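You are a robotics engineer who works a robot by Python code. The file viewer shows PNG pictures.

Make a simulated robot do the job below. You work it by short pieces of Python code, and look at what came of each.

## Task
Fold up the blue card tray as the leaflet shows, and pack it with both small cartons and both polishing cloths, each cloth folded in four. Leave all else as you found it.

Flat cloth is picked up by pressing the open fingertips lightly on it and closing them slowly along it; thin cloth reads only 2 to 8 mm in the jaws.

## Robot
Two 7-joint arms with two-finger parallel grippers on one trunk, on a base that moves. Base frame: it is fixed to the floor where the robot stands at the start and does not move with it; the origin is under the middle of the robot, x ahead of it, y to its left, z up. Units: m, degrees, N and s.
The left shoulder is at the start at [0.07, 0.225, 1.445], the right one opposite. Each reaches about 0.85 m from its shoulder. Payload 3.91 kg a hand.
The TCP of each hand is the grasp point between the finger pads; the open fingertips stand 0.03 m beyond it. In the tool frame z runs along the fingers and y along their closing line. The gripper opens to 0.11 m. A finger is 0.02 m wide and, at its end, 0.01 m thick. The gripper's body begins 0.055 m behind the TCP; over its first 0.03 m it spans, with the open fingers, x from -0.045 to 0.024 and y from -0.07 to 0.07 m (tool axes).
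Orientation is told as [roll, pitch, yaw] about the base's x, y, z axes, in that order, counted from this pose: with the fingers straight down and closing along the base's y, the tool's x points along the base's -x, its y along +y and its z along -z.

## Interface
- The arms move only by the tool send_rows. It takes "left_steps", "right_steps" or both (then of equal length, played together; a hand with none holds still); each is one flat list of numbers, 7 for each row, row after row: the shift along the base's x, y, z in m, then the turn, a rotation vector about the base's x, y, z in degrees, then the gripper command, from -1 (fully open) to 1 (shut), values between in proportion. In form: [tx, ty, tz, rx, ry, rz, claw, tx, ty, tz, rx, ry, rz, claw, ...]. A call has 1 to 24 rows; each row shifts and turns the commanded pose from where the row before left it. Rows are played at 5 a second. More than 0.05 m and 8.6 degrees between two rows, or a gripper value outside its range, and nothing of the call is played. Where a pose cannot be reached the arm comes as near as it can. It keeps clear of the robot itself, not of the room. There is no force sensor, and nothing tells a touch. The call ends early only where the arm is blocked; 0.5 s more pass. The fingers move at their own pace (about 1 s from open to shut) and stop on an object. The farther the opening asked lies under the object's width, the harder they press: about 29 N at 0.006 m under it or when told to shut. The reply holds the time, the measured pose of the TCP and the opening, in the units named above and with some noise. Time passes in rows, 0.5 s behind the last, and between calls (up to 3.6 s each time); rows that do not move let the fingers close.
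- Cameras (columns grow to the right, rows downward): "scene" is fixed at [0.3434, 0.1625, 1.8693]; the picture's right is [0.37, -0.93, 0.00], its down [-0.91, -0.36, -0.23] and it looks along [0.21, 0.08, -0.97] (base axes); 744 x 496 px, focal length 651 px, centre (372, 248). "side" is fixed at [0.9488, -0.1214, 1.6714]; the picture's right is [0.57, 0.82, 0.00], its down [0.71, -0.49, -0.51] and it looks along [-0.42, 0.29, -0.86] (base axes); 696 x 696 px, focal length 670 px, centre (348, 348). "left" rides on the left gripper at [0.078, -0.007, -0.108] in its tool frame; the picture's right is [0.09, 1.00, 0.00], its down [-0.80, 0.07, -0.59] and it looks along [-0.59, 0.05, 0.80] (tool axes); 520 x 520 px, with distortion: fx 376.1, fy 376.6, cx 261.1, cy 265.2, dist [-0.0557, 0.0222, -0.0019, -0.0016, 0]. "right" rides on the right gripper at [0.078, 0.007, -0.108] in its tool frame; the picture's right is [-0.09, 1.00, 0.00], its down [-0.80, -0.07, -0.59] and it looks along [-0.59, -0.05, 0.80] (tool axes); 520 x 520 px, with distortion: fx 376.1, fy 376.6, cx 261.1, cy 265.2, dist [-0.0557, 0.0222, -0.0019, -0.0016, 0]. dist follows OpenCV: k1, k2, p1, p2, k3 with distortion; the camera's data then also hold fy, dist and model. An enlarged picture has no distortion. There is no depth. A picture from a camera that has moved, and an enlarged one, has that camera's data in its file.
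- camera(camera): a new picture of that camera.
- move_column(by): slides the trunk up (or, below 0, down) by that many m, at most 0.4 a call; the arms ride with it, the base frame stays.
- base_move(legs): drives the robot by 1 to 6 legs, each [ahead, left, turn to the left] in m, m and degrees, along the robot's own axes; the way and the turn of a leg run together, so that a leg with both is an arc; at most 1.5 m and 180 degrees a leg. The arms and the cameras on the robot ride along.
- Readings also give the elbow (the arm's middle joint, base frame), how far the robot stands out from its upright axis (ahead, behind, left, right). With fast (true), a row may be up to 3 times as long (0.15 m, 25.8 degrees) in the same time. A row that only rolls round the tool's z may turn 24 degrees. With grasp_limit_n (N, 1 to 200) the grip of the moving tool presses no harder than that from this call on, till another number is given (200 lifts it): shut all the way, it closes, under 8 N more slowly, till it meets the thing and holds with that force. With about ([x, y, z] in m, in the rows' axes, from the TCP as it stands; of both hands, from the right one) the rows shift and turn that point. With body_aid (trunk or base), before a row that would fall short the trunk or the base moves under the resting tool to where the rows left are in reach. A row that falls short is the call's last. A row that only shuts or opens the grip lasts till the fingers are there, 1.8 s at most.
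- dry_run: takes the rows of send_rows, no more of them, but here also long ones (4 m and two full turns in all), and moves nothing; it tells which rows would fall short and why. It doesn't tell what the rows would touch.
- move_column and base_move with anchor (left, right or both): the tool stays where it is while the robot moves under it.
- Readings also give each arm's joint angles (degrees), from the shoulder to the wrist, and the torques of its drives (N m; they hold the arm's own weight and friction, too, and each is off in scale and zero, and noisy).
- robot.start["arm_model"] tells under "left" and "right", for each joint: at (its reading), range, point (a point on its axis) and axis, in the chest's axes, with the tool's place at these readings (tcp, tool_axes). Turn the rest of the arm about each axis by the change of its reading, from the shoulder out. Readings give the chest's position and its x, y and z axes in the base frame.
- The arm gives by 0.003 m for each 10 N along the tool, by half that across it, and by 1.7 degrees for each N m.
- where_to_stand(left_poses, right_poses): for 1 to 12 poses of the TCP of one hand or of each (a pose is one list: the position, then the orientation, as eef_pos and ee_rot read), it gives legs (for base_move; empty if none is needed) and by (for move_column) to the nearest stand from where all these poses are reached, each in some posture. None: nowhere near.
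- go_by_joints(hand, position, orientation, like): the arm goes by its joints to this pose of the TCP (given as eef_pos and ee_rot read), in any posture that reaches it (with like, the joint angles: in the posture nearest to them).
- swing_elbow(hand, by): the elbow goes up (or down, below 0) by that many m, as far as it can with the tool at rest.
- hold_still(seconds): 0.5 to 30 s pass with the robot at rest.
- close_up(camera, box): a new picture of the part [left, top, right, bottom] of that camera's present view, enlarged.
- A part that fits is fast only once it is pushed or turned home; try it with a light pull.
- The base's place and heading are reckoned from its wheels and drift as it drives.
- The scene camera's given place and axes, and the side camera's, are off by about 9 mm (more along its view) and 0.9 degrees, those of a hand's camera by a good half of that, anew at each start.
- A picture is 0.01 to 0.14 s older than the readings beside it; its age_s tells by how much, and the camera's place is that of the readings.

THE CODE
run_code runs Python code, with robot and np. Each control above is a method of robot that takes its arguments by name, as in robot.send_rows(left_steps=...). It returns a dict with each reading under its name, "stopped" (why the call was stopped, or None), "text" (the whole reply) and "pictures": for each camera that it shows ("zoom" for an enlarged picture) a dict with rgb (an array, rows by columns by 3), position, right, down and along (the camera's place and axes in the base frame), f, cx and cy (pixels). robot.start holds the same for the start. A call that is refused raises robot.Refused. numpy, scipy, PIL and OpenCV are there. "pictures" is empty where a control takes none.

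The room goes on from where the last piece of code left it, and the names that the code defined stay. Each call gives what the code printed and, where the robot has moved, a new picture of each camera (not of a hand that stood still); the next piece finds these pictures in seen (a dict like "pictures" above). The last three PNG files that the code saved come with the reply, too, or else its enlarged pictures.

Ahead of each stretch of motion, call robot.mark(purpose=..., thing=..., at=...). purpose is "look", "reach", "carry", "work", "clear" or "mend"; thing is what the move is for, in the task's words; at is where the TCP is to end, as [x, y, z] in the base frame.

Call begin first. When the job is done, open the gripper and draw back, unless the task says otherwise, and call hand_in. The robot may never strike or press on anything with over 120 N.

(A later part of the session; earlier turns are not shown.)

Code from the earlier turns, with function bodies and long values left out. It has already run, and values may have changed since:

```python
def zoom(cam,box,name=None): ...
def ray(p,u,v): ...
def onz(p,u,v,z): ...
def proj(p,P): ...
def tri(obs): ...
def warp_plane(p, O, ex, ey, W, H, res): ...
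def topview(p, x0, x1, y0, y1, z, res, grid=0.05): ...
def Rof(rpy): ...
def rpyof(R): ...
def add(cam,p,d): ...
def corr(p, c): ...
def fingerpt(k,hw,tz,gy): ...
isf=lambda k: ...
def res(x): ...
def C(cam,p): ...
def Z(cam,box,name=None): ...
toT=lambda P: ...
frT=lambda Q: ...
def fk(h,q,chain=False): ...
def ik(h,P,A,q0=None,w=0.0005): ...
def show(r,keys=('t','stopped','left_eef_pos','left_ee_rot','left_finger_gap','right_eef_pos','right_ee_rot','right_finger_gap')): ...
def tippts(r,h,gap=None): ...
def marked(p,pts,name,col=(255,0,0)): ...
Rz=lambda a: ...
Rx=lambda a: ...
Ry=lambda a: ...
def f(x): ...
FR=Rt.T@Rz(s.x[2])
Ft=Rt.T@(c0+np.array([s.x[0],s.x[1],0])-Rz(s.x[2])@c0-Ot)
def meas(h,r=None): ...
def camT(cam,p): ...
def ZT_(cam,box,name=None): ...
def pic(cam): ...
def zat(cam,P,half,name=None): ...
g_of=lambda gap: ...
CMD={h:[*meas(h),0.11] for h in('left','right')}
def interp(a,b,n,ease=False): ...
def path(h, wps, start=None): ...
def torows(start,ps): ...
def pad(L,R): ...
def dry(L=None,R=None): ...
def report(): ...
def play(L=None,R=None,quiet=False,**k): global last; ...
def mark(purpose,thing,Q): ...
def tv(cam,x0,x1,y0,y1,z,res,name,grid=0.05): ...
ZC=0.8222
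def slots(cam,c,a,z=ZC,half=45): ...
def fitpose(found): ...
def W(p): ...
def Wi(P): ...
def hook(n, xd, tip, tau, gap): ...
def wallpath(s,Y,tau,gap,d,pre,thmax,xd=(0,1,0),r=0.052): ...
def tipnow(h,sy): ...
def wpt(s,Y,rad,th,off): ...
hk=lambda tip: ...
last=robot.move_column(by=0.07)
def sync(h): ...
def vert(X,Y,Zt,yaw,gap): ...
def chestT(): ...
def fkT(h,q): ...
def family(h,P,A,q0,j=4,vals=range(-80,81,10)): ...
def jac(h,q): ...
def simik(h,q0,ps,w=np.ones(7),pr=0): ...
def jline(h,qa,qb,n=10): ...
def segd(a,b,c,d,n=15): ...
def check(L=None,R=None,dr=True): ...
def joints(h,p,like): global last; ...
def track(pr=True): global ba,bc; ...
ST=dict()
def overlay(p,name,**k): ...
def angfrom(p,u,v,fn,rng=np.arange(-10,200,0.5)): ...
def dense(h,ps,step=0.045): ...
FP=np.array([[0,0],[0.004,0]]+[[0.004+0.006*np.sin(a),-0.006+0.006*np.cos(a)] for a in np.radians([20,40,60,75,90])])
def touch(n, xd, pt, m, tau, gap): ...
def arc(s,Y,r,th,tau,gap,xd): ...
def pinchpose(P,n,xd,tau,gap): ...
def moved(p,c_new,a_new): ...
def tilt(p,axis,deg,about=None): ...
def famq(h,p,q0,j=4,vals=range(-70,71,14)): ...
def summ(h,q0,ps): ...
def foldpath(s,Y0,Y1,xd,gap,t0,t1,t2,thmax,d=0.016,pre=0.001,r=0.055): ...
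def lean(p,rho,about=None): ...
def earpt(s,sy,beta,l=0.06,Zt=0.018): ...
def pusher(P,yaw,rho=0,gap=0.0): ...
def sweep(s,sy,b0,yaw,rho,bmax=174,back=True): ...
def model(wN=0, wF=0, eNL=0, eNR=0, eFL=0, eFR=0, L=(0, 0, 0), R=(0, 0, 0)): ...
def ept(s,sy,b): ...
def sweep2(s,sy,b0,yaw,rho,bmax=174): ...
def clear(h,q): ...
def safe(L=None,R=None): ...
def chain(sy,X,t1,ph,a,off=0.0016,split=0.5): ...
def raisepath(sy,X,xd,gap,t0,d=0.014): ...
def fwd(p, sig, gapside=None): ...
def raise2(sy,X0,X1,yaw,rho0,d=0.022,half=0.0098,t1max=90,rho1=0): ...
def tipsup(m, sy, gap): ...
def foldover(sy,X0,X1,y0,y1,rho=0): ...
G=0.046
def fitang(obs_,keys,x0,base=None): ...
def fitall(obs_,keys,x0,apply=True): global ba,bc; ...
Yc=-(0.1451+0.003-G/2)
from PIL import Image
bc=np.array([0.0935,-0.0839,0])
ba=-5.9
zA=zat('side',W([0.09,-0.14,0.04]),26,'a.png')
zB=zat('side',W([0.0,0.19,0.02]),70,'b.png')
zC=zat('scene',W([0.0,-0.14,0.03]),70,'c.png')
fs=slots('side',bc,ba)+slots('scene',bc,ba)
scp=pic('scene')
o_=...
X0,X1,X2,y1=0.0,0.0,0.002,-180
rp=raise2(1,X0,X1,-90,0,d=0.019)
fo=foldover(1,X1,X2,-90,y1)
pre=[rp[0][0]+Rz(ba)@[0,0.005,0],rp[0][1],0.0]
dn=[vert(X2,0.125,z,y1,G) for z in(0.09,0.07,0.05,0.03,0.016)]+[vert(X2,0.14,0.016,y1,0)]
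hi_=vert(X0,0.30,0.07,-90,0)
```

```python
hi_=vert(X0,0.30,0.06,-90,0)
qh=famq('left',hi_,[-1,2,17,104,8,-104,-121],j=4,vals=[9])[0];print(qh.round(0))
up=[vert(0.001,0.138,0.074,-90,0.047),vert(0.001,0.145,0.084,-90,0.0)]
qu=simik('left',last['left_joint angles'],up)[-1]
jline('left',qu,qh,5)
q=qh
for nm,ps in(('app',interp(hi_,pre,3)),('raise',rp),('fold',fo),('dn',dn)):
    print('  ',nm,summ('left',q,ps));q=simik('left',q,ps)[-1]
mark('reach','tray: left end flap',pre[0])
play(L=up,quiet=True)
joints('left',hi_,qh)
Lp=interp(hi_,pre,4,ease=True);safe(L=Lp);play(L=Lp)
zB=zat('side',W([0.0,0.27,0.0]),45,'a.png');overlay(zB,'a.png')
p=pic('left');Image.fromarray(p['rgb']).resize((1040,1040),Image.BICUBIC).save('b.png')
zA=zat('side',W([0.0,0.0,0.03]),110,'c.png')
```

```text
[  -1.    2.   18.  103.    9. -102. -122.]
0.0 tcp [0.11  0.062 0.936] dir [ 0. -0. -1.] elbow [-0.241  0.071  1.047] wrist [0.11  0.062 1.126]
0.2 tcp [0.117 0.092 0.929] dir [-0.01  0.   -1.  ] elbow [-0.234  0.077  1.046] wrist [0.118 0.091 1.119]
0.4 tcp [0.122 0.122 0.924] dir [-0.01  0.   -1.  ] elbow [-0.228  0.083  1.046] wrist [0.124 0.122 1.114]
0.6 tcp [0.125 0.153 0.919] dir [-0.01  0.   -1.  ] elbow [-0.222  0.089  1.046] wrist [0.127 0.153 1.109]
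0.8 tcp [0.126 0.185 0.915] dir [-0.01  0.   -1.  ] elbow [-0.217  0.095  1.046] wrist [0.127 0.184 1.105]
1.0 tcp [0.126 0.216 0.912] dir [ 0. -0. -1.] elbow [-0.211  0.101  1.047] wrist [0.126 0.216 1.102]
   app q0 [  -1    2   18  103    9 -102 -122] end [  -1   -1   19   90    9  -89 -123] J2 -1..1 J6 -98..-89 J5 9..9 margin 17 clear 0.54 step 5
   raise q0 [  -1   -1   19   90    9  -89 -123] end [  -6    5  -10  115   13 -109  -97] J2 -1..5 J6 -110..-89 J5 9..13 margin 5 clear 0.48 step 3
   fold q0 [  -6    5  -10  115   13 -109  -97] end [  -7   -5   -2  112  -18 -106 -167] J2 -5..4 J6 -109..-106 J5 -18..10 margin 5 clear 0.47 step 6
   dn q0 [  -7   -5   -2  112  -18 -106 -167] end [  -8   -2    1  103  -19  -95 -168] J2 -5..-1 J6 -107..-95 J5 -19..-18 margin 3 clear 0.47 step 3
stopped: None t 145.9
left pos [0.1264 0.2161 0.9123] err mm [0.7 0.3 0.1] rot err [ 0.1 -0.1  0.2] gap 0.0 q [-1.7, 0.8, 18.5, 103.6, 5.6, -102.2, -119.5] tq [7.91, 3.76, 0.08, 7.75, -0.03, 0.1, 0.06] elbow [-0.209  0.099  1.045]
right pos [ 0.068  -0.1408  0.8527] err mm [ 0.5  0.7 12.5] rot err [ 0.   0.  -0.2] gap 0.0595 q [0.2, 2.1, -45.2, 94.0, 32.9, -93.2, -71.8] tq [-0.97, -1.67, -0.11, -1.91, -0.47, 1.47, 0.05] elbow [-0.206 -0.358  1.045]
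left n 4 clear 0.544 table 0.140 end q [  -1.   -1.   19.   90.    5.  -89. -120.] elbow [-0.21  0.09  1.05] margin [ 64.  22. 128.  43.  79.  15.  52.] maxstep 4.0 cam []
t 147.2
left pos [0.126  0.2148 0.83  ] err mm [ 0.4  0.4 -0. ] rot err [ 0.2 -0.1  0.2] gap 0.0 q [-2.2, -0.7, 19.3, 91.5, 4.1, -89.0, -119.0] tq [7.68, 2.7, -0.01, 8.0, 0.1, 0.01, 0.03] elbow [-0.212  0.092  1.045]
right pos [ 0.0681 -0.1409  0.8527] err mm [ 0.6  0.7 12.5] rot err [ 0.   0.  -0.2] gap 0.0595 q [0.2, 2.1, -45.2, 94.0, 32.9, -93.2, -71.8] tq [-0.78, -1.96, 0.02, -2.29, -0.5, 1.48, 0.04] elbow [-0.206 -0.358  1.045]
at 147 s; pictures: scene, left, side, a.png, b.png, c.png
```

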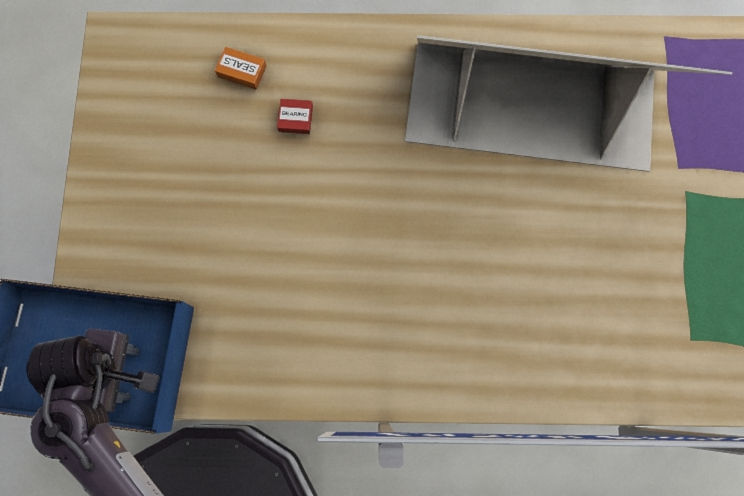

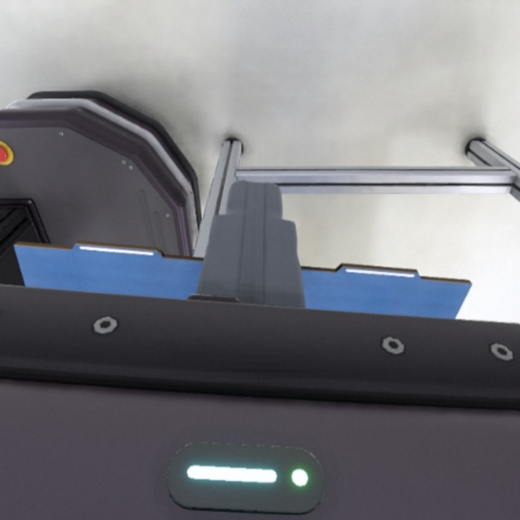

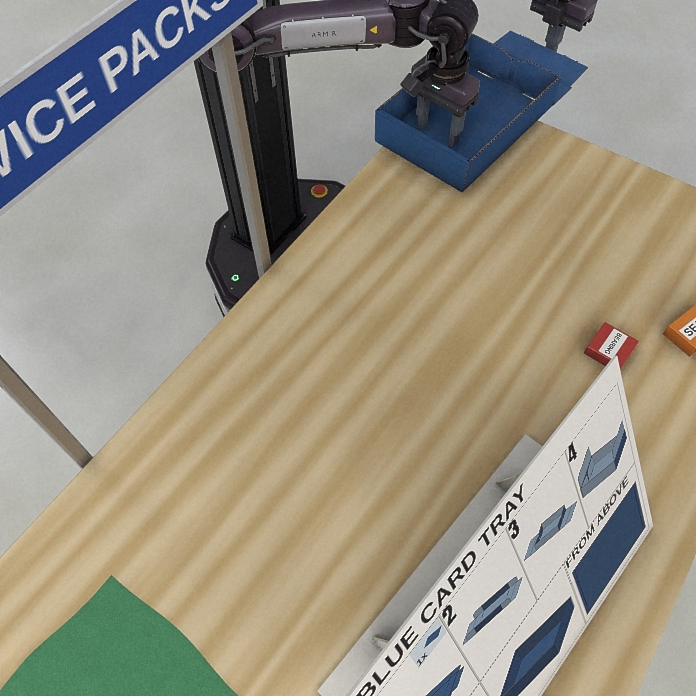

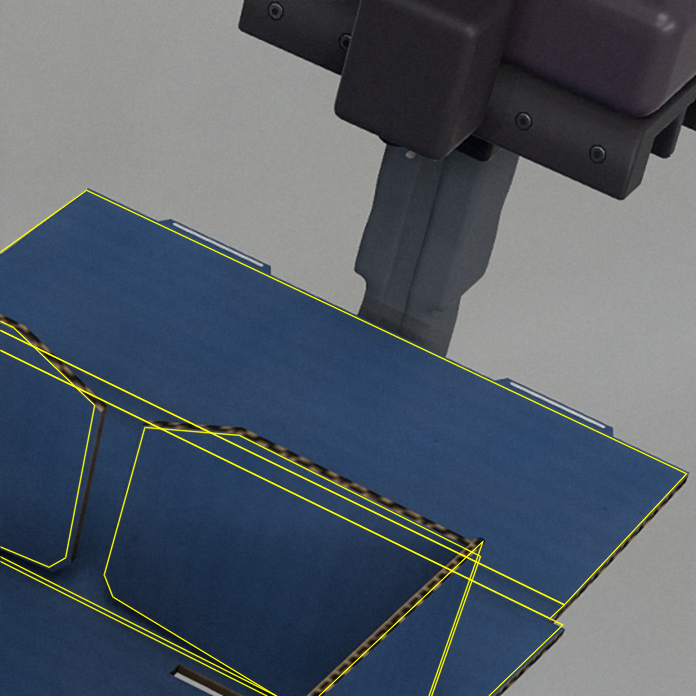

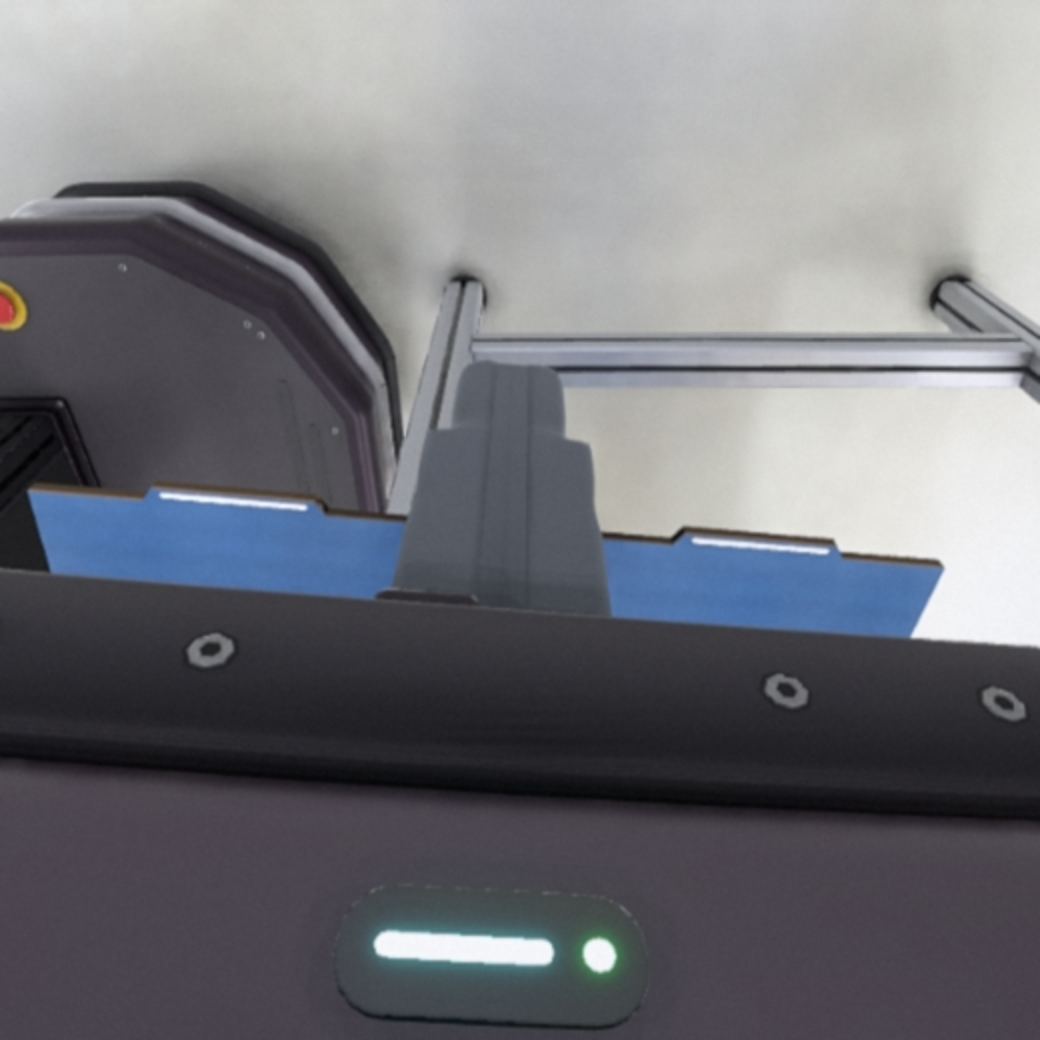

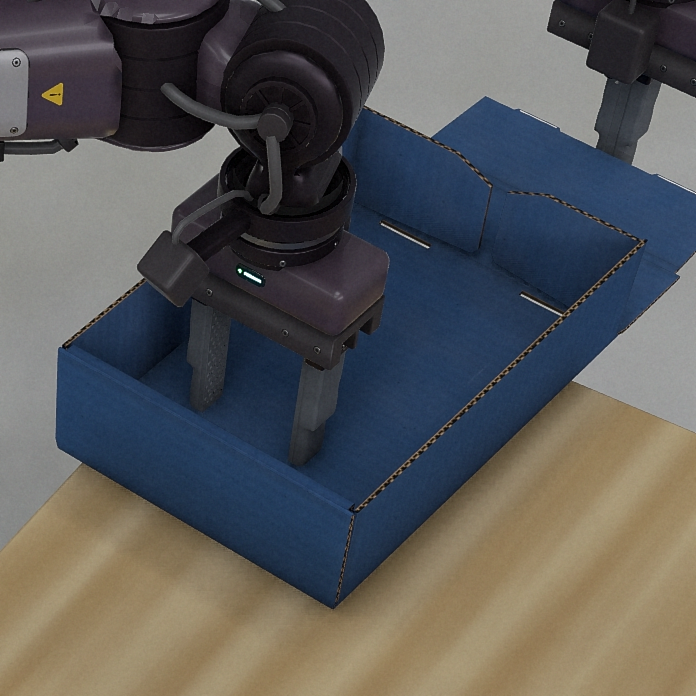

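```python
p=pic('left')
for nm,(u,v) in (('nearcorner',(14.5,243)),('farcorner',(472,282)),('edge l',(203,259)),('edge r',(302,267))):
    print(nm,Wi(onz(p,u,v,ZC-0.003)).round(4),Wi(onz(p,u,v,ZC-0.0045)).round(4))
print(Wi(meas('left')[0]))
tp=tippts(last,'left');print({k:proj(p,FR@v+Ft)[0].round(1) for k,v in tp.items()})
print(model(**ST)['L2'])
```

```text
nearcorner [-0.0915  0.2833 -0.003 ] [-0.0926  0.2822 -0.0045]
farcorner [ 0.0923  0.2823 -0.003 ] [ 0.0935  0.2812 -0.0045]
edge l [-0.0187  0.283  -0.003 ] [-0.0189  0.282  -0.0045]
edge r [ 0.0204  0.283  -0.003 ] [ 0.0207  0.282  -0.0045]
[0.0004 0.299  0.0078]
{(1, 1): array([260.1, 182.3]), (1, -1): array([256.1, 181.9]), (-1, 1): array([255.9, 224.4]), (-1, -1): array([252.2, 224.1])}
[[ 0.0943  0.2186 -0.0003]
 [ 0.0908  0.2845 -0.0019]
 [-0.0908  0.2845 -0.0019]
 [-0.0943  0.2186 -0.0003]]
at 147 s; pictures: none, as the robot has not moved
```

```python
rp=[[p[0]+Rz(ba)@[0,-0.0007*max(0,1-i/10),0],p[1],p[2]] for i,p in enumerate(raise2(1,X0,X1,-90,0,d=0.019))]
mark('work','tray: raise left end wall',rp[-1][0])
Lp=[rp[0]]+rp[:8];safe(L=Lp);play(L=Lp)
zB=zat('side',W([0.0,0.21,0.05]),65,'a.png')
```

```text
left n 9 clear 0.544 table 0.140 end q [  -4.    0.   14.  104.    5. -101. -115.] elbow [-0.22  0.09  1.05] margin [ 62.  22. 128.  40.  79.  14.  53.] maxstep 3.0 cam []
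t 149.4
left pos [0.1228 0.1858 0.9048] err mm [0.5 2.  0.6] rot err [ 0.4 -0.1  0.2] gap 0.0 q [-4.2, 0.2, 14.1, 105.2, 4.4, -101.0, -114.0] tq [8.08, 0.63, -0.4, 7.41, -0.1, -0.28, -0.03] elbow [-0.223  0.095  1.045]
right pos [ 0.0681 -0.1408  0.8527] err mm [ 0.7  0.8 12.5] rot err [ 0.   0.  -0.2] gap 0.0595 q [0.2, 2.2, -45.2, 94.0, 32.9, -93.2, -71.8] tq [-0.79, -1.49, -0.53, -1.78, -0.49, 1.49, 0.08] elbow [-0.206 -0.358  1.045]
at 149 s; pictures: scene, left, side, a.png
```

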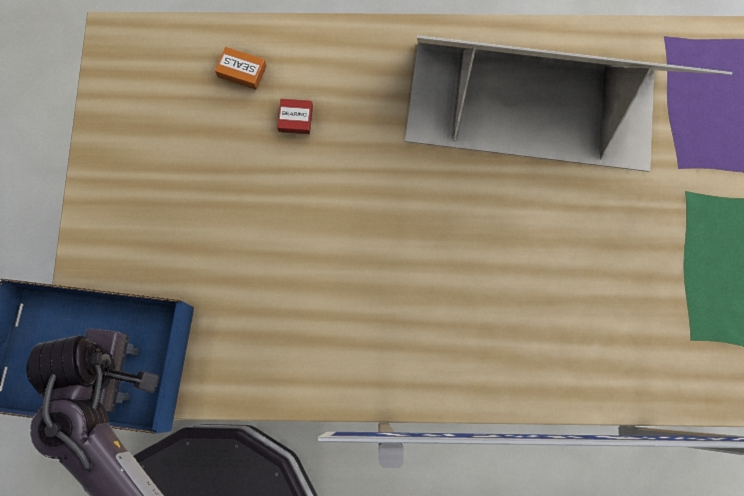

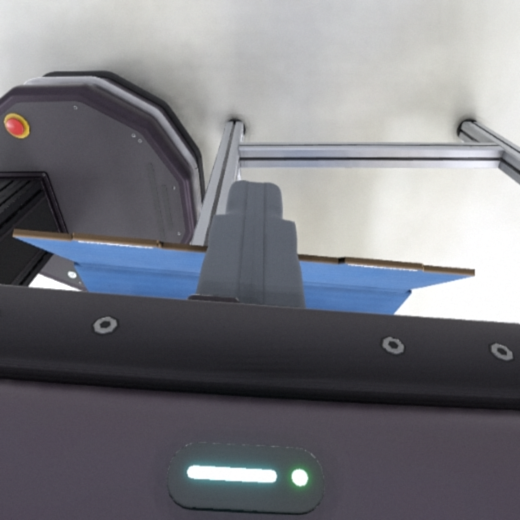

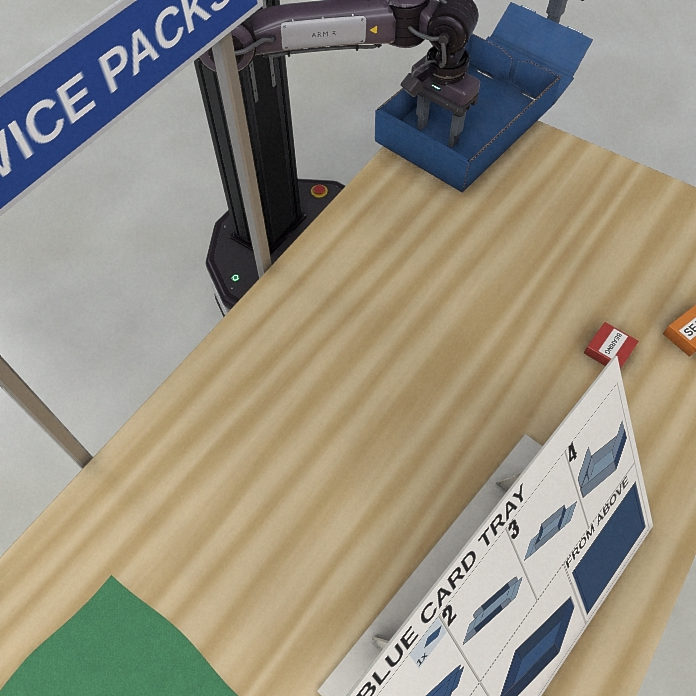

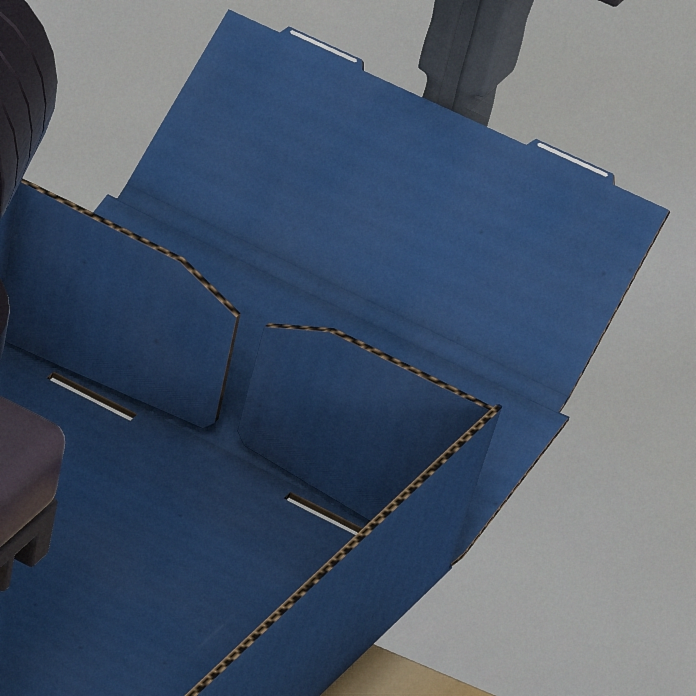

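```python
Lp=rp[8:];safe(L=Lp);play(L=Lp)
zB=zat('side',W([0.0,0.14,0.07]),65,'a.png')
zC=zat('scene',W([0.0,0.12,0.07]),80,'b.png')
```

```text
left n 9 clear 0.482 table 0.165 end q [  -6.    3.   -8.  115.    6. -109.  -94.] elbow [-0.23  0.1   1.05] margin [ 60.  23. 134.  29.  78.   5.  59.] maxstep 3.0 cam []
t 151.7
left pos [0.1085 0.0559 0.9557] err mm [0.1 1.6 0.3] rot err [ 0.4 -0.1  0.2] gap 0.0 q [-6.4, 4.1, -8.9, 116.2, 7.8, -109.4, -93.7] tq [7.25, -1.95, -1.16, 7.14, -0.02, -0.12, 0.08] elbow [-0.233  0.107  1.045]
right pos [ 0.0682 -0.1407  0.8527] err mm [ 0.8  0.8 12.5] rot err [ 0.   0.  -0.2] gap 0.0595 q [0.2, 2.1, -45.2, 94.0, 32.9, -93.2, -71.8] tq [-1.04, -1.34, -0.59, -1.84, -0.44, 1.42, 0.09] elbow [-0.206 -0.358  1.045]
at 152 s; pictures: scene, left, side, a.png, b.png
```

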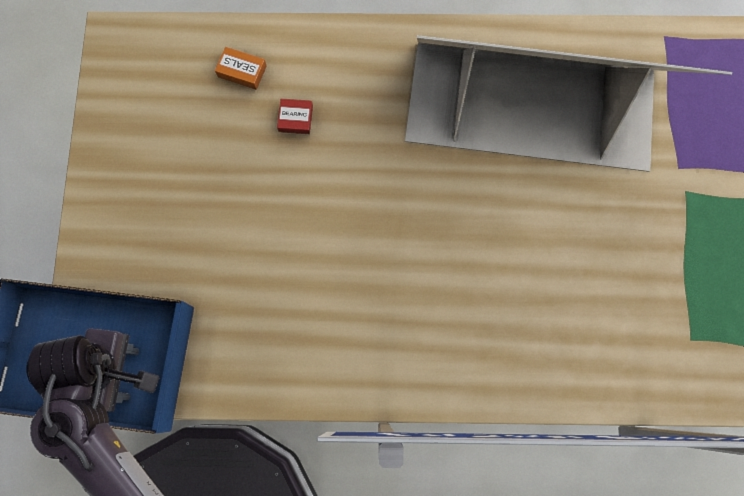

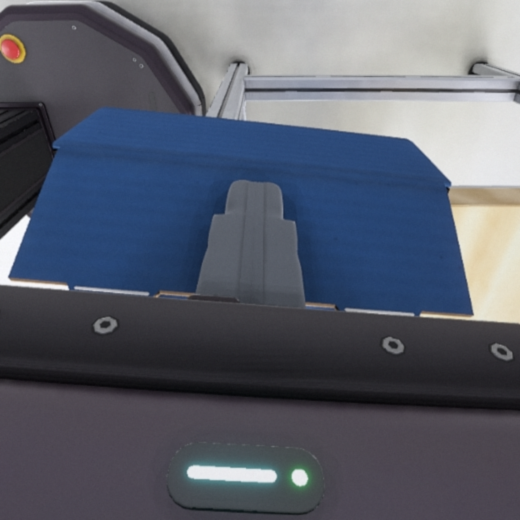

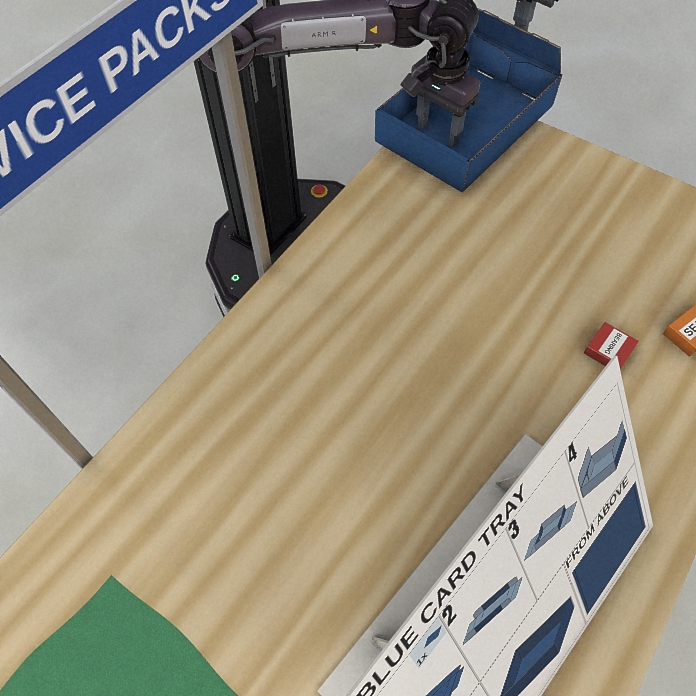

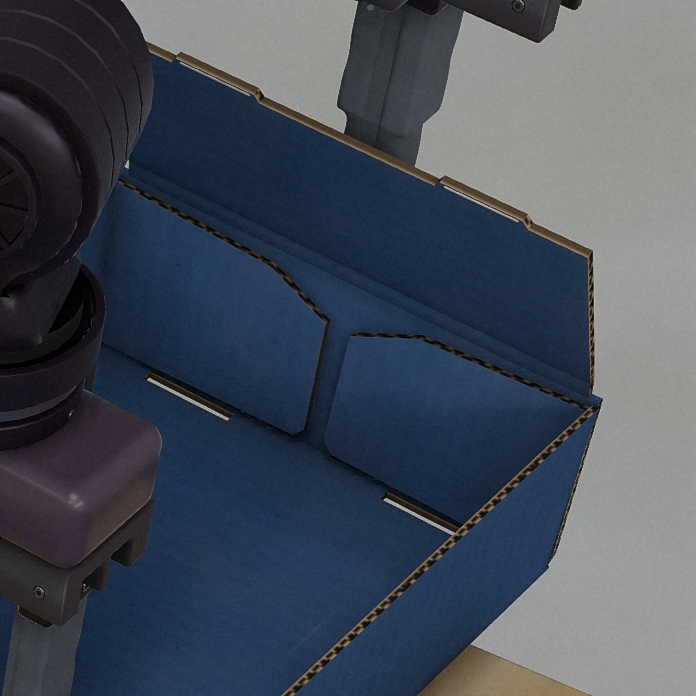

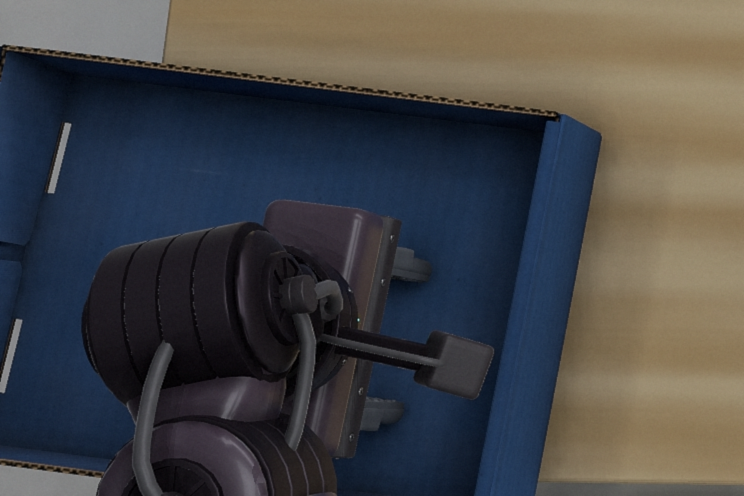

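```python
fs=slots('scene',bc,ba);print([(m[:2],Wi(q)[:2].round(4)) for m,q in fs])
pl_=pic('left')
k=fitang([(zB,'L2',1,588,257),(zB,'L0',1,598,398),(pl_,'L2',1,472,317),(pl_,'L2',2,10,281),(pl_,'L0',1,450,188),(pl_,'L0',2,54,149)],['L0','Lp'],[88,28])
overlay(zB,'a.png',**k)
fo=foldover(1,X1,X2,-90,-180)
safe(L=fo)
mark('work','tray: roll left inner wall over',fo[-1][0])
play(L=fo)
zB=zat('side',W([0.0,0.12,0.05]),65,'b.png')
```

```text
[(array([0.0515, 0.137 ]), array([0.052 , 0.1369]))]
{'L0': np.float64(90.4), 'Lp': np.float64(23.3)} [-1. -1. -1.  4. -0. -2.  1. -1. -1. -2. -0. -1.]
left n 12 clear 0.466 table 0.165 end q [  -7.   -6.   -0.  112.  -23. -106. -164.] elbow [-0.24  0.05  1.05] margin [ 59.  17. 139.  29.  61.   6.   8.] maxstep 7.0 cam []
t 154.6
left pos [0.1101 0.0318 0.9337] err mm [ 2.  -1.4  1.8] rot err [-0.3 -0.3  0. ] gap 0.0 q [-7.2, -6.4, -0.8, 112.4, -22.4, -106.1, -164.3] tq [5.13, -1.8, -0.56, 5.59, -0.12, -0.59, -0.06] elbow [-0.237  0.055  1.047]
right pos [ 0.0682 -0.1407  0.8527] err mm [ 0.8  0.8 12.5] rot err [ 0.1 -0.  -0.2] gap 0.0595 q [0.2, 2.1, -45.2, 94.0, 32.9, -93.2, -71.8] tq [-0.85, -0.99, 0.06, -2.08, -0.36, 1.35, 0.08] elbow [-0.207 -0.358  1.045]
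at 155 s; pictures: scene, left, side, a.png, b.png
```

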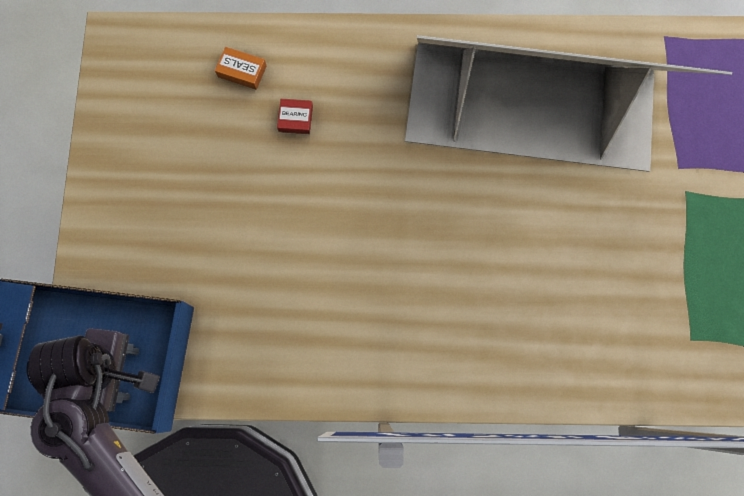

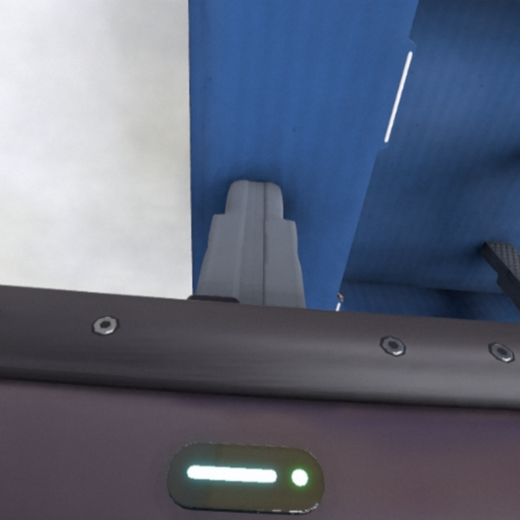

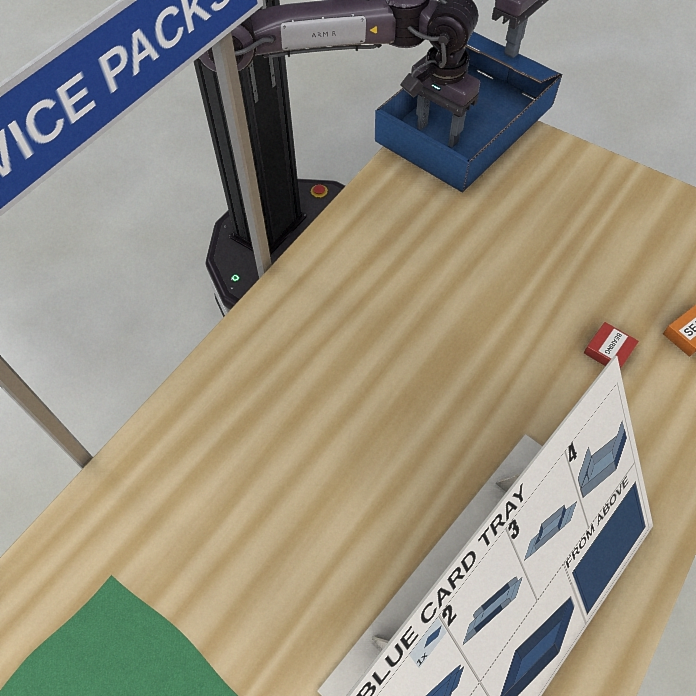

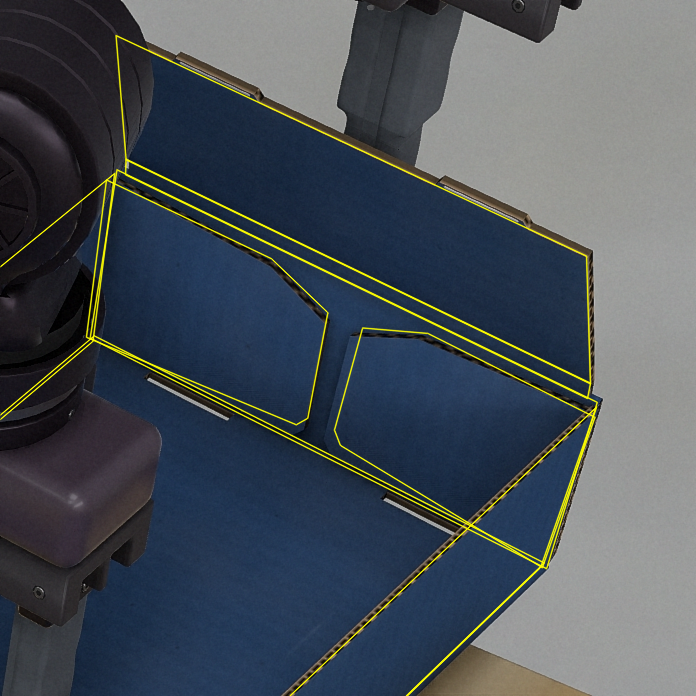

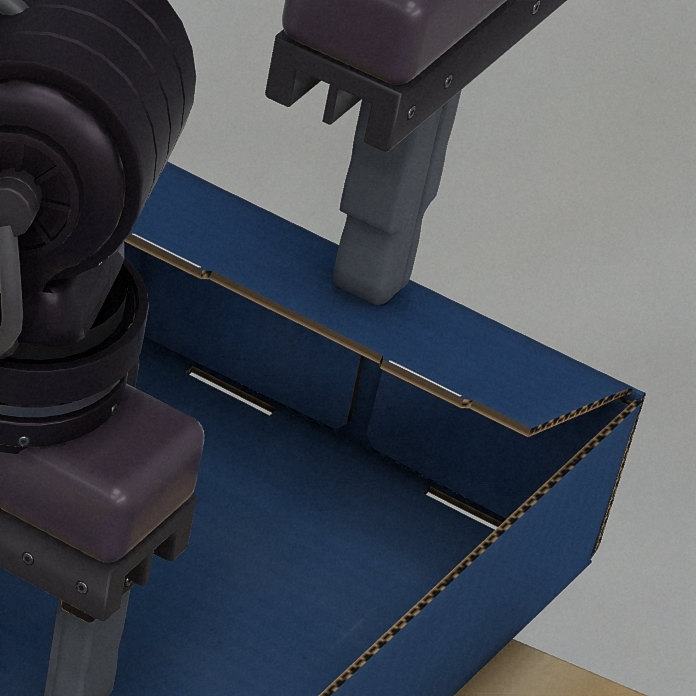

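```python
print(Yc,G,FP)
for nm in ('Ro','Rd'):
    print(nm)
    for p in globals()[nm]: print((Wi(p[0])-[0,0,.03]).round(4),p[2])
pl_=pic('left');overlay(pl_,'a.png',L=(90.4,38,38))
k=fitang([(zB,'L2',1,530,436),(zB,'L0',1,641,398)],['L0','Lp'],[88,70])
print(Wi(meas('left')[0]))
for u,v in((190,10),(191,150),(193,290)): print(Wi(onz(pl_,u,v,ZC+0.0666)).round(4))
```

```text
-0.12510000000000002 0.046 [[ 0.      0.    ]
 [ 0.004   0.    ]
 [ 0.0061 -0.0004]
 [ 0.0079 -0.0014]
 [ 0.0092 -0.003 ]
 [ 0.0098 -0.0044]
 [ 0.01   -0.006 ]]
Ro
[-0.0042 -0.124   0.0797] 0.046
[-0.0042 -0.124   0.0797] 0.046
[-0.0042 -0.1272  0.0797] 0.046
[-0.0042 -0.1303  0.0797] 0.046
[-0.0042 -0.1336  0.0797] 0.046
Rd
[-0.0042 -0.1336  0.073 ] 0.046
[-0.0042 -0.1336  0.066 ] 0.046
[-0.0042 -0.1336  0.059 ] 0.046
[-0.0042 -0.1336  0.052 ] 0.046
[-0.0042 -0.1336  0.045 ] 0.046
{'L0': np.float64(90.2), 'Lp': np.float64(75.2)} [-1. -1. -0. -1.]
[0.0042 0.1153 0.1115]
[0.0682 0.1434 0.0666]
[0.0188 0.1436 0.0666]
[-0.0571  0.1437  0.0666]
at 155 s; pictures: a.png
```

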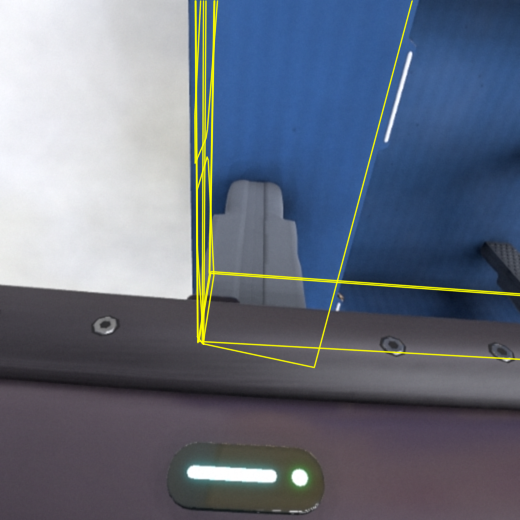

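```python
YcL=0.1245;XL=0.001
c0_=Wi(CMD['left'][0])-[0,0,.03]
Lo=[vert(XL,c0_[1],c0_[2],-180,G)]*2+[vert(XL,y,c0_[2],-180,G) for y in np.linspace(c0_[1],YcL+0.001,4)[1:]]
Ld=[vert(XL,YcL+0.001,z,-180,G) for z in np.linspace(c0_[2],0.045,6)[1:]]
mark('work','tray: tuck left inner wall in',vert(XL,YcL,0.015,-180,G)[0])
safe(L=Lo+Ld);play(L=Lo+Ld)
zB=zat('side',W([0.0,0.12,0.04]),60,'b.png')
print(tipnow('left',1),tipnow('left',-1))
```

```text
left n 10 clear 0.466 table 0.167 end q [  -8.   -4.    0.  107.  -23. -100. -164.] elbow [-0.24  0.07  1.05] margin [ 58.  17. 146.  32.  61.   9.   6.] maxstep 1.0 cam []
t 156.9
left pos [0.1085 0.0438 0.9185] err mm [ 0.4  1.6 21.3] rot err [ 1.7 -0.7  0.1] gap 0.0471 q [-7.2, -4.6, 0.4, 109.8, -27.7, -103.6, -159.7] tq [-5.76, -2.45, -0.48, -8.07, 0.17, 1.79, 0.13] elbow [-0.237  0.065  1.047]
right pos [ 0.0681 -0.1408  0.8527] err mm [ 0.7  0.8 12.5] rot err [ 0.3 -0.1 -0.2] gap 0.0595 q [0.2, 1.5, -44.5, 93.3, 32.6, -92.7, -72.2] tq [-3.38, -1.07, -1.29, -1.81, -0.4, -0.3, 0.04] elbow [-0.206 -0.355  1.046]
[0.0016 0.1037 0.0656] [0.0015 0.1524 0.0671]
at 157 s; pictures: scene, left, side, b.png
```

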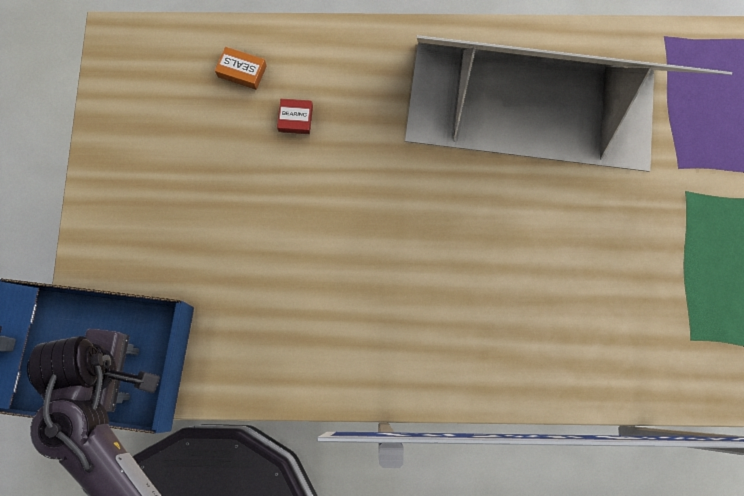

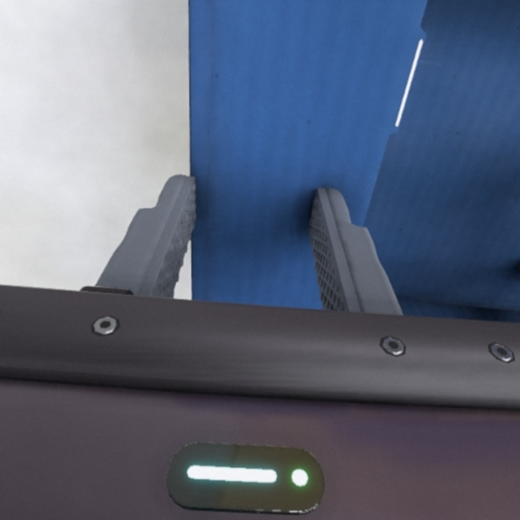

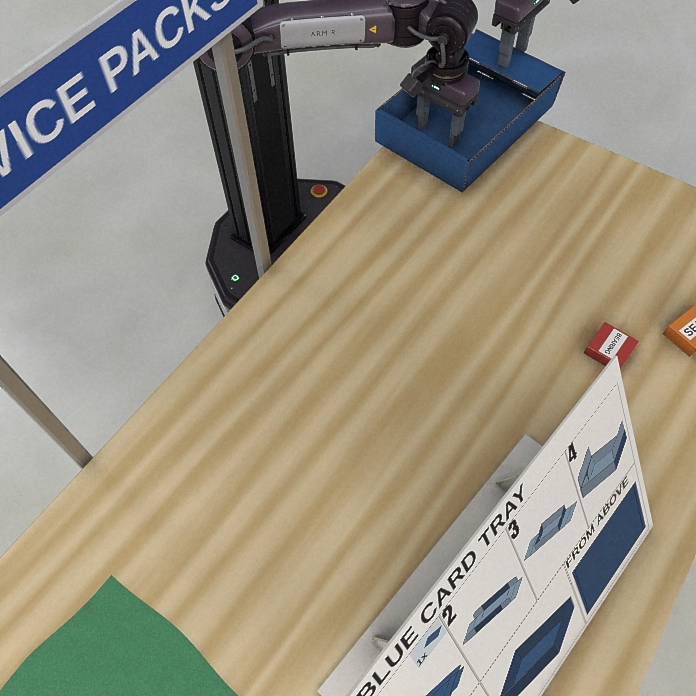

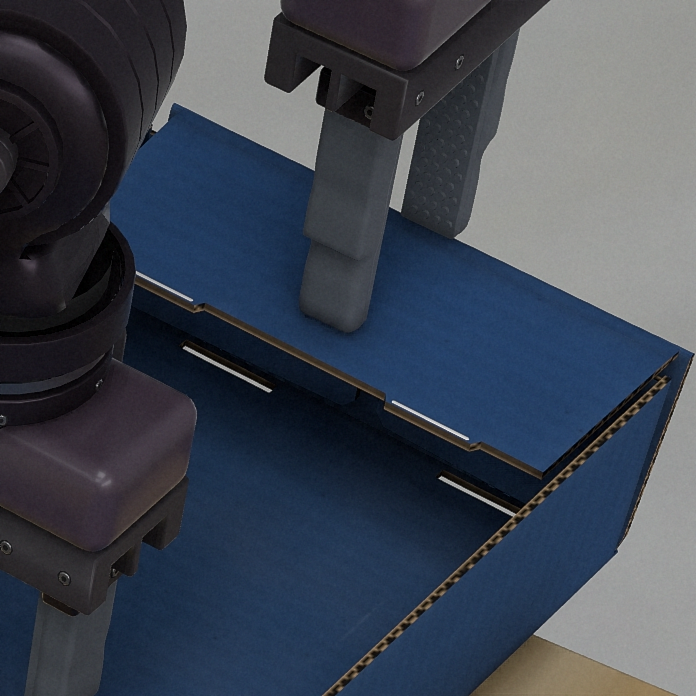

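```python
G2=0.063;Y2=0.1285
Lp=[vert(XL,0.1255,0.058,-180,G),vert(XL,0.1255,0.071,-180,G),vert(XL,0.126,0.071,-180,G2),vert(XL,Y2,0.071,-180,G2),vert(XL,Y2,0.071,-180,G2),vert(XL,Y2,0.065,-180,G2),vert(XL,Y2,0.059,-180,G2)]
mark('mend','tray: straddle left end wall',Lp[-1][0])
safe(L=Lp);play(L=Lp)
zB=zat('side',W([0.0,0.12,0.04]),60,'b.png')
print(tipnow('left',1),tipnow('left',-1))
```

```text
left n 7 clear 0.477 table 0.169 end q [  -7.   -6.    3.  108.  -28. -103. -162.] elbow [-0.24  0.05  1.05] margin [ 59.  16. 144.  35.  56.  10.   9.] maxstep 2.0 cam []
t 159.1
left pos [0.1088 0.0449 0.9123] err mm [ 0.4 -0.3  1.1] rot err [-0.1  0.   0. ] gap 0.0631 q [-7.6, -6.7, 2.8, 109.5, -28.4, -103.1, -161.6] tq [7.29, -0.92, -0.94, 6.56, 0.01, 0.16, 0.06] elbow [-0.239  0.055  1.048]
right pos [ 0.0683 -0.1406  0.8527] err mm [ 0.8  0.9 12.5] rot err [ 0.1 -0.  -0.2] gap 0.0595 q [0.2, 2.0, -45.1, 93.9, 32.8, -93.1, -71.9] tq [-0.94, -1.43, -0.07, -2.25, -0.43, 1.16, 0.02] elbow [-0.207 -0.358  1.045]
[0.0014 0.0958 0.0602] [0.0014 0.1605 0.06  ]
at 159 s; pictures: scene, left, side, b.png
```

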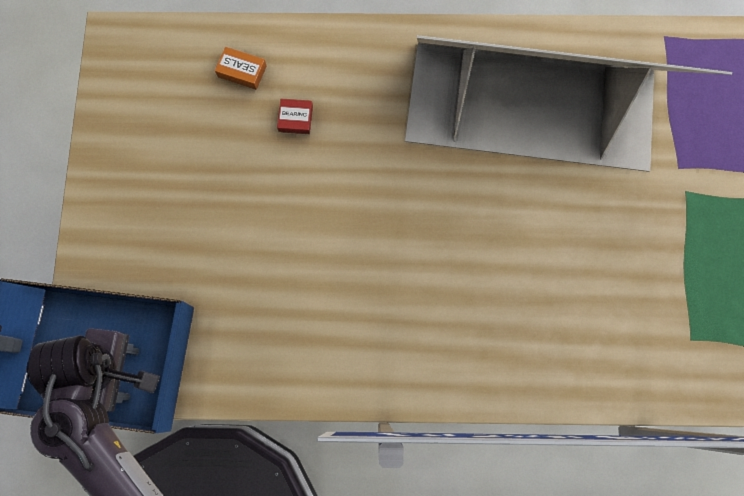

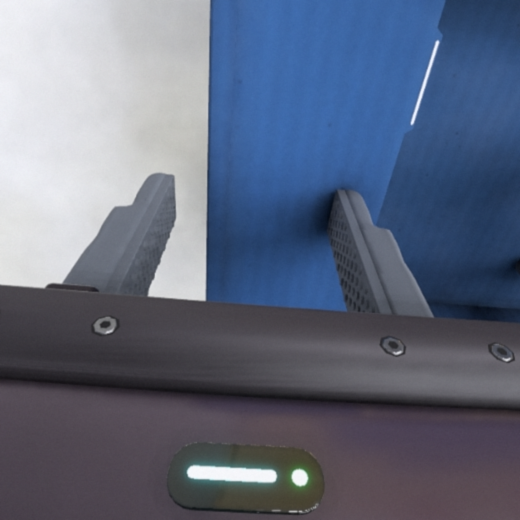

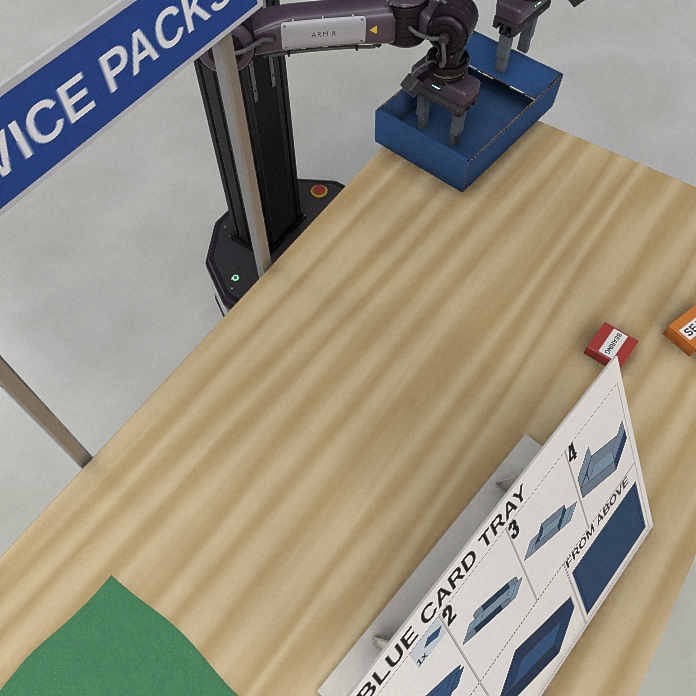

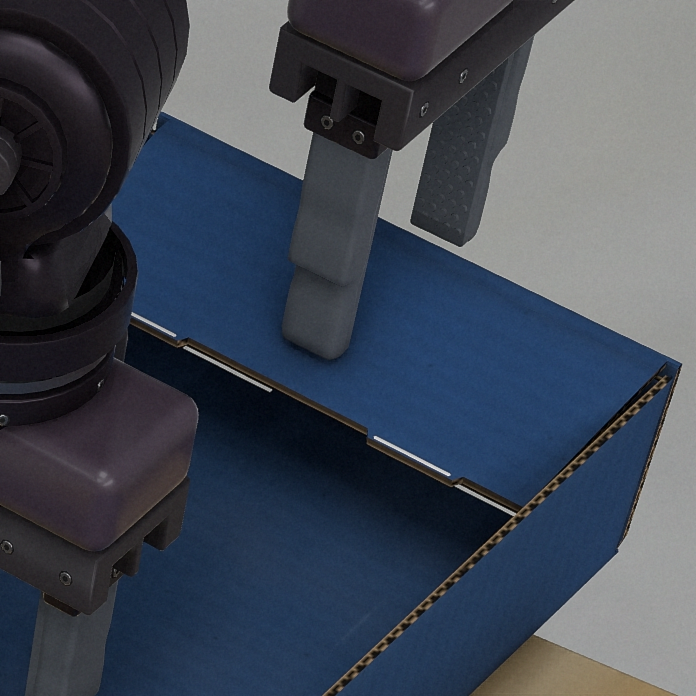

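```python
Lp=interp(CMD['left'],vert(XL,YcL,0.044,-180,G),3)
Lp+=interp(Lp[-1],vert(XL,YcL,0.014,-180,G),5)
mark('work','tray: tuck left inner wall in',Lp[-1][0])
safe(L=Lp);play(L=Lp)
zB=zat('side',W([0.0,0.12,0.03]),60,'b.png')
print(tipnow('left',1),tipnow('left',-1))
```

```text
left n 8 clear 0.482 table 0.167 end q [  -8.   -3.    0.  102.  -28.  -95. -159.] elbow [-0.24  0.07  1.05] margin [ 58.  17. 144.  36.  56.  13.  11.] maxstep 1.0 cam []
t 161.1
left pos [0.1079 0.0412 0.8675] err mm [-0.1  0.   1.3] rot err [-0.3 -0.1  0. ] gap 0.0463 q [-8.3, -3.1, 0.7, 103.1, -28.7, -95.4, -158.3] tq [6.19, 0.25, 0.61, 6.67, 0.05, -0.05, 0.03] elbow [-0.243  0.073  1.046]
right pos [ 0.0683 -0.1406  0.8527] err mm [ 0.8  0.9 12.5] rot err [ 0.2 -0.  -0.2] gap 0.0595 q [0.2, 2.0, -45.1, 93.9, 32.9, -93.0, -71.8] tq [-1.02, -0.92, 0.11, -2.36, -0.42, 1.17, 0.01] elbow [-0.207 -0.358  1.045]
[0.001  0.1004 0.0154] [0.001  0.1483 0.0152]
at 161 s; pictures: scene, left, side, b.png
```

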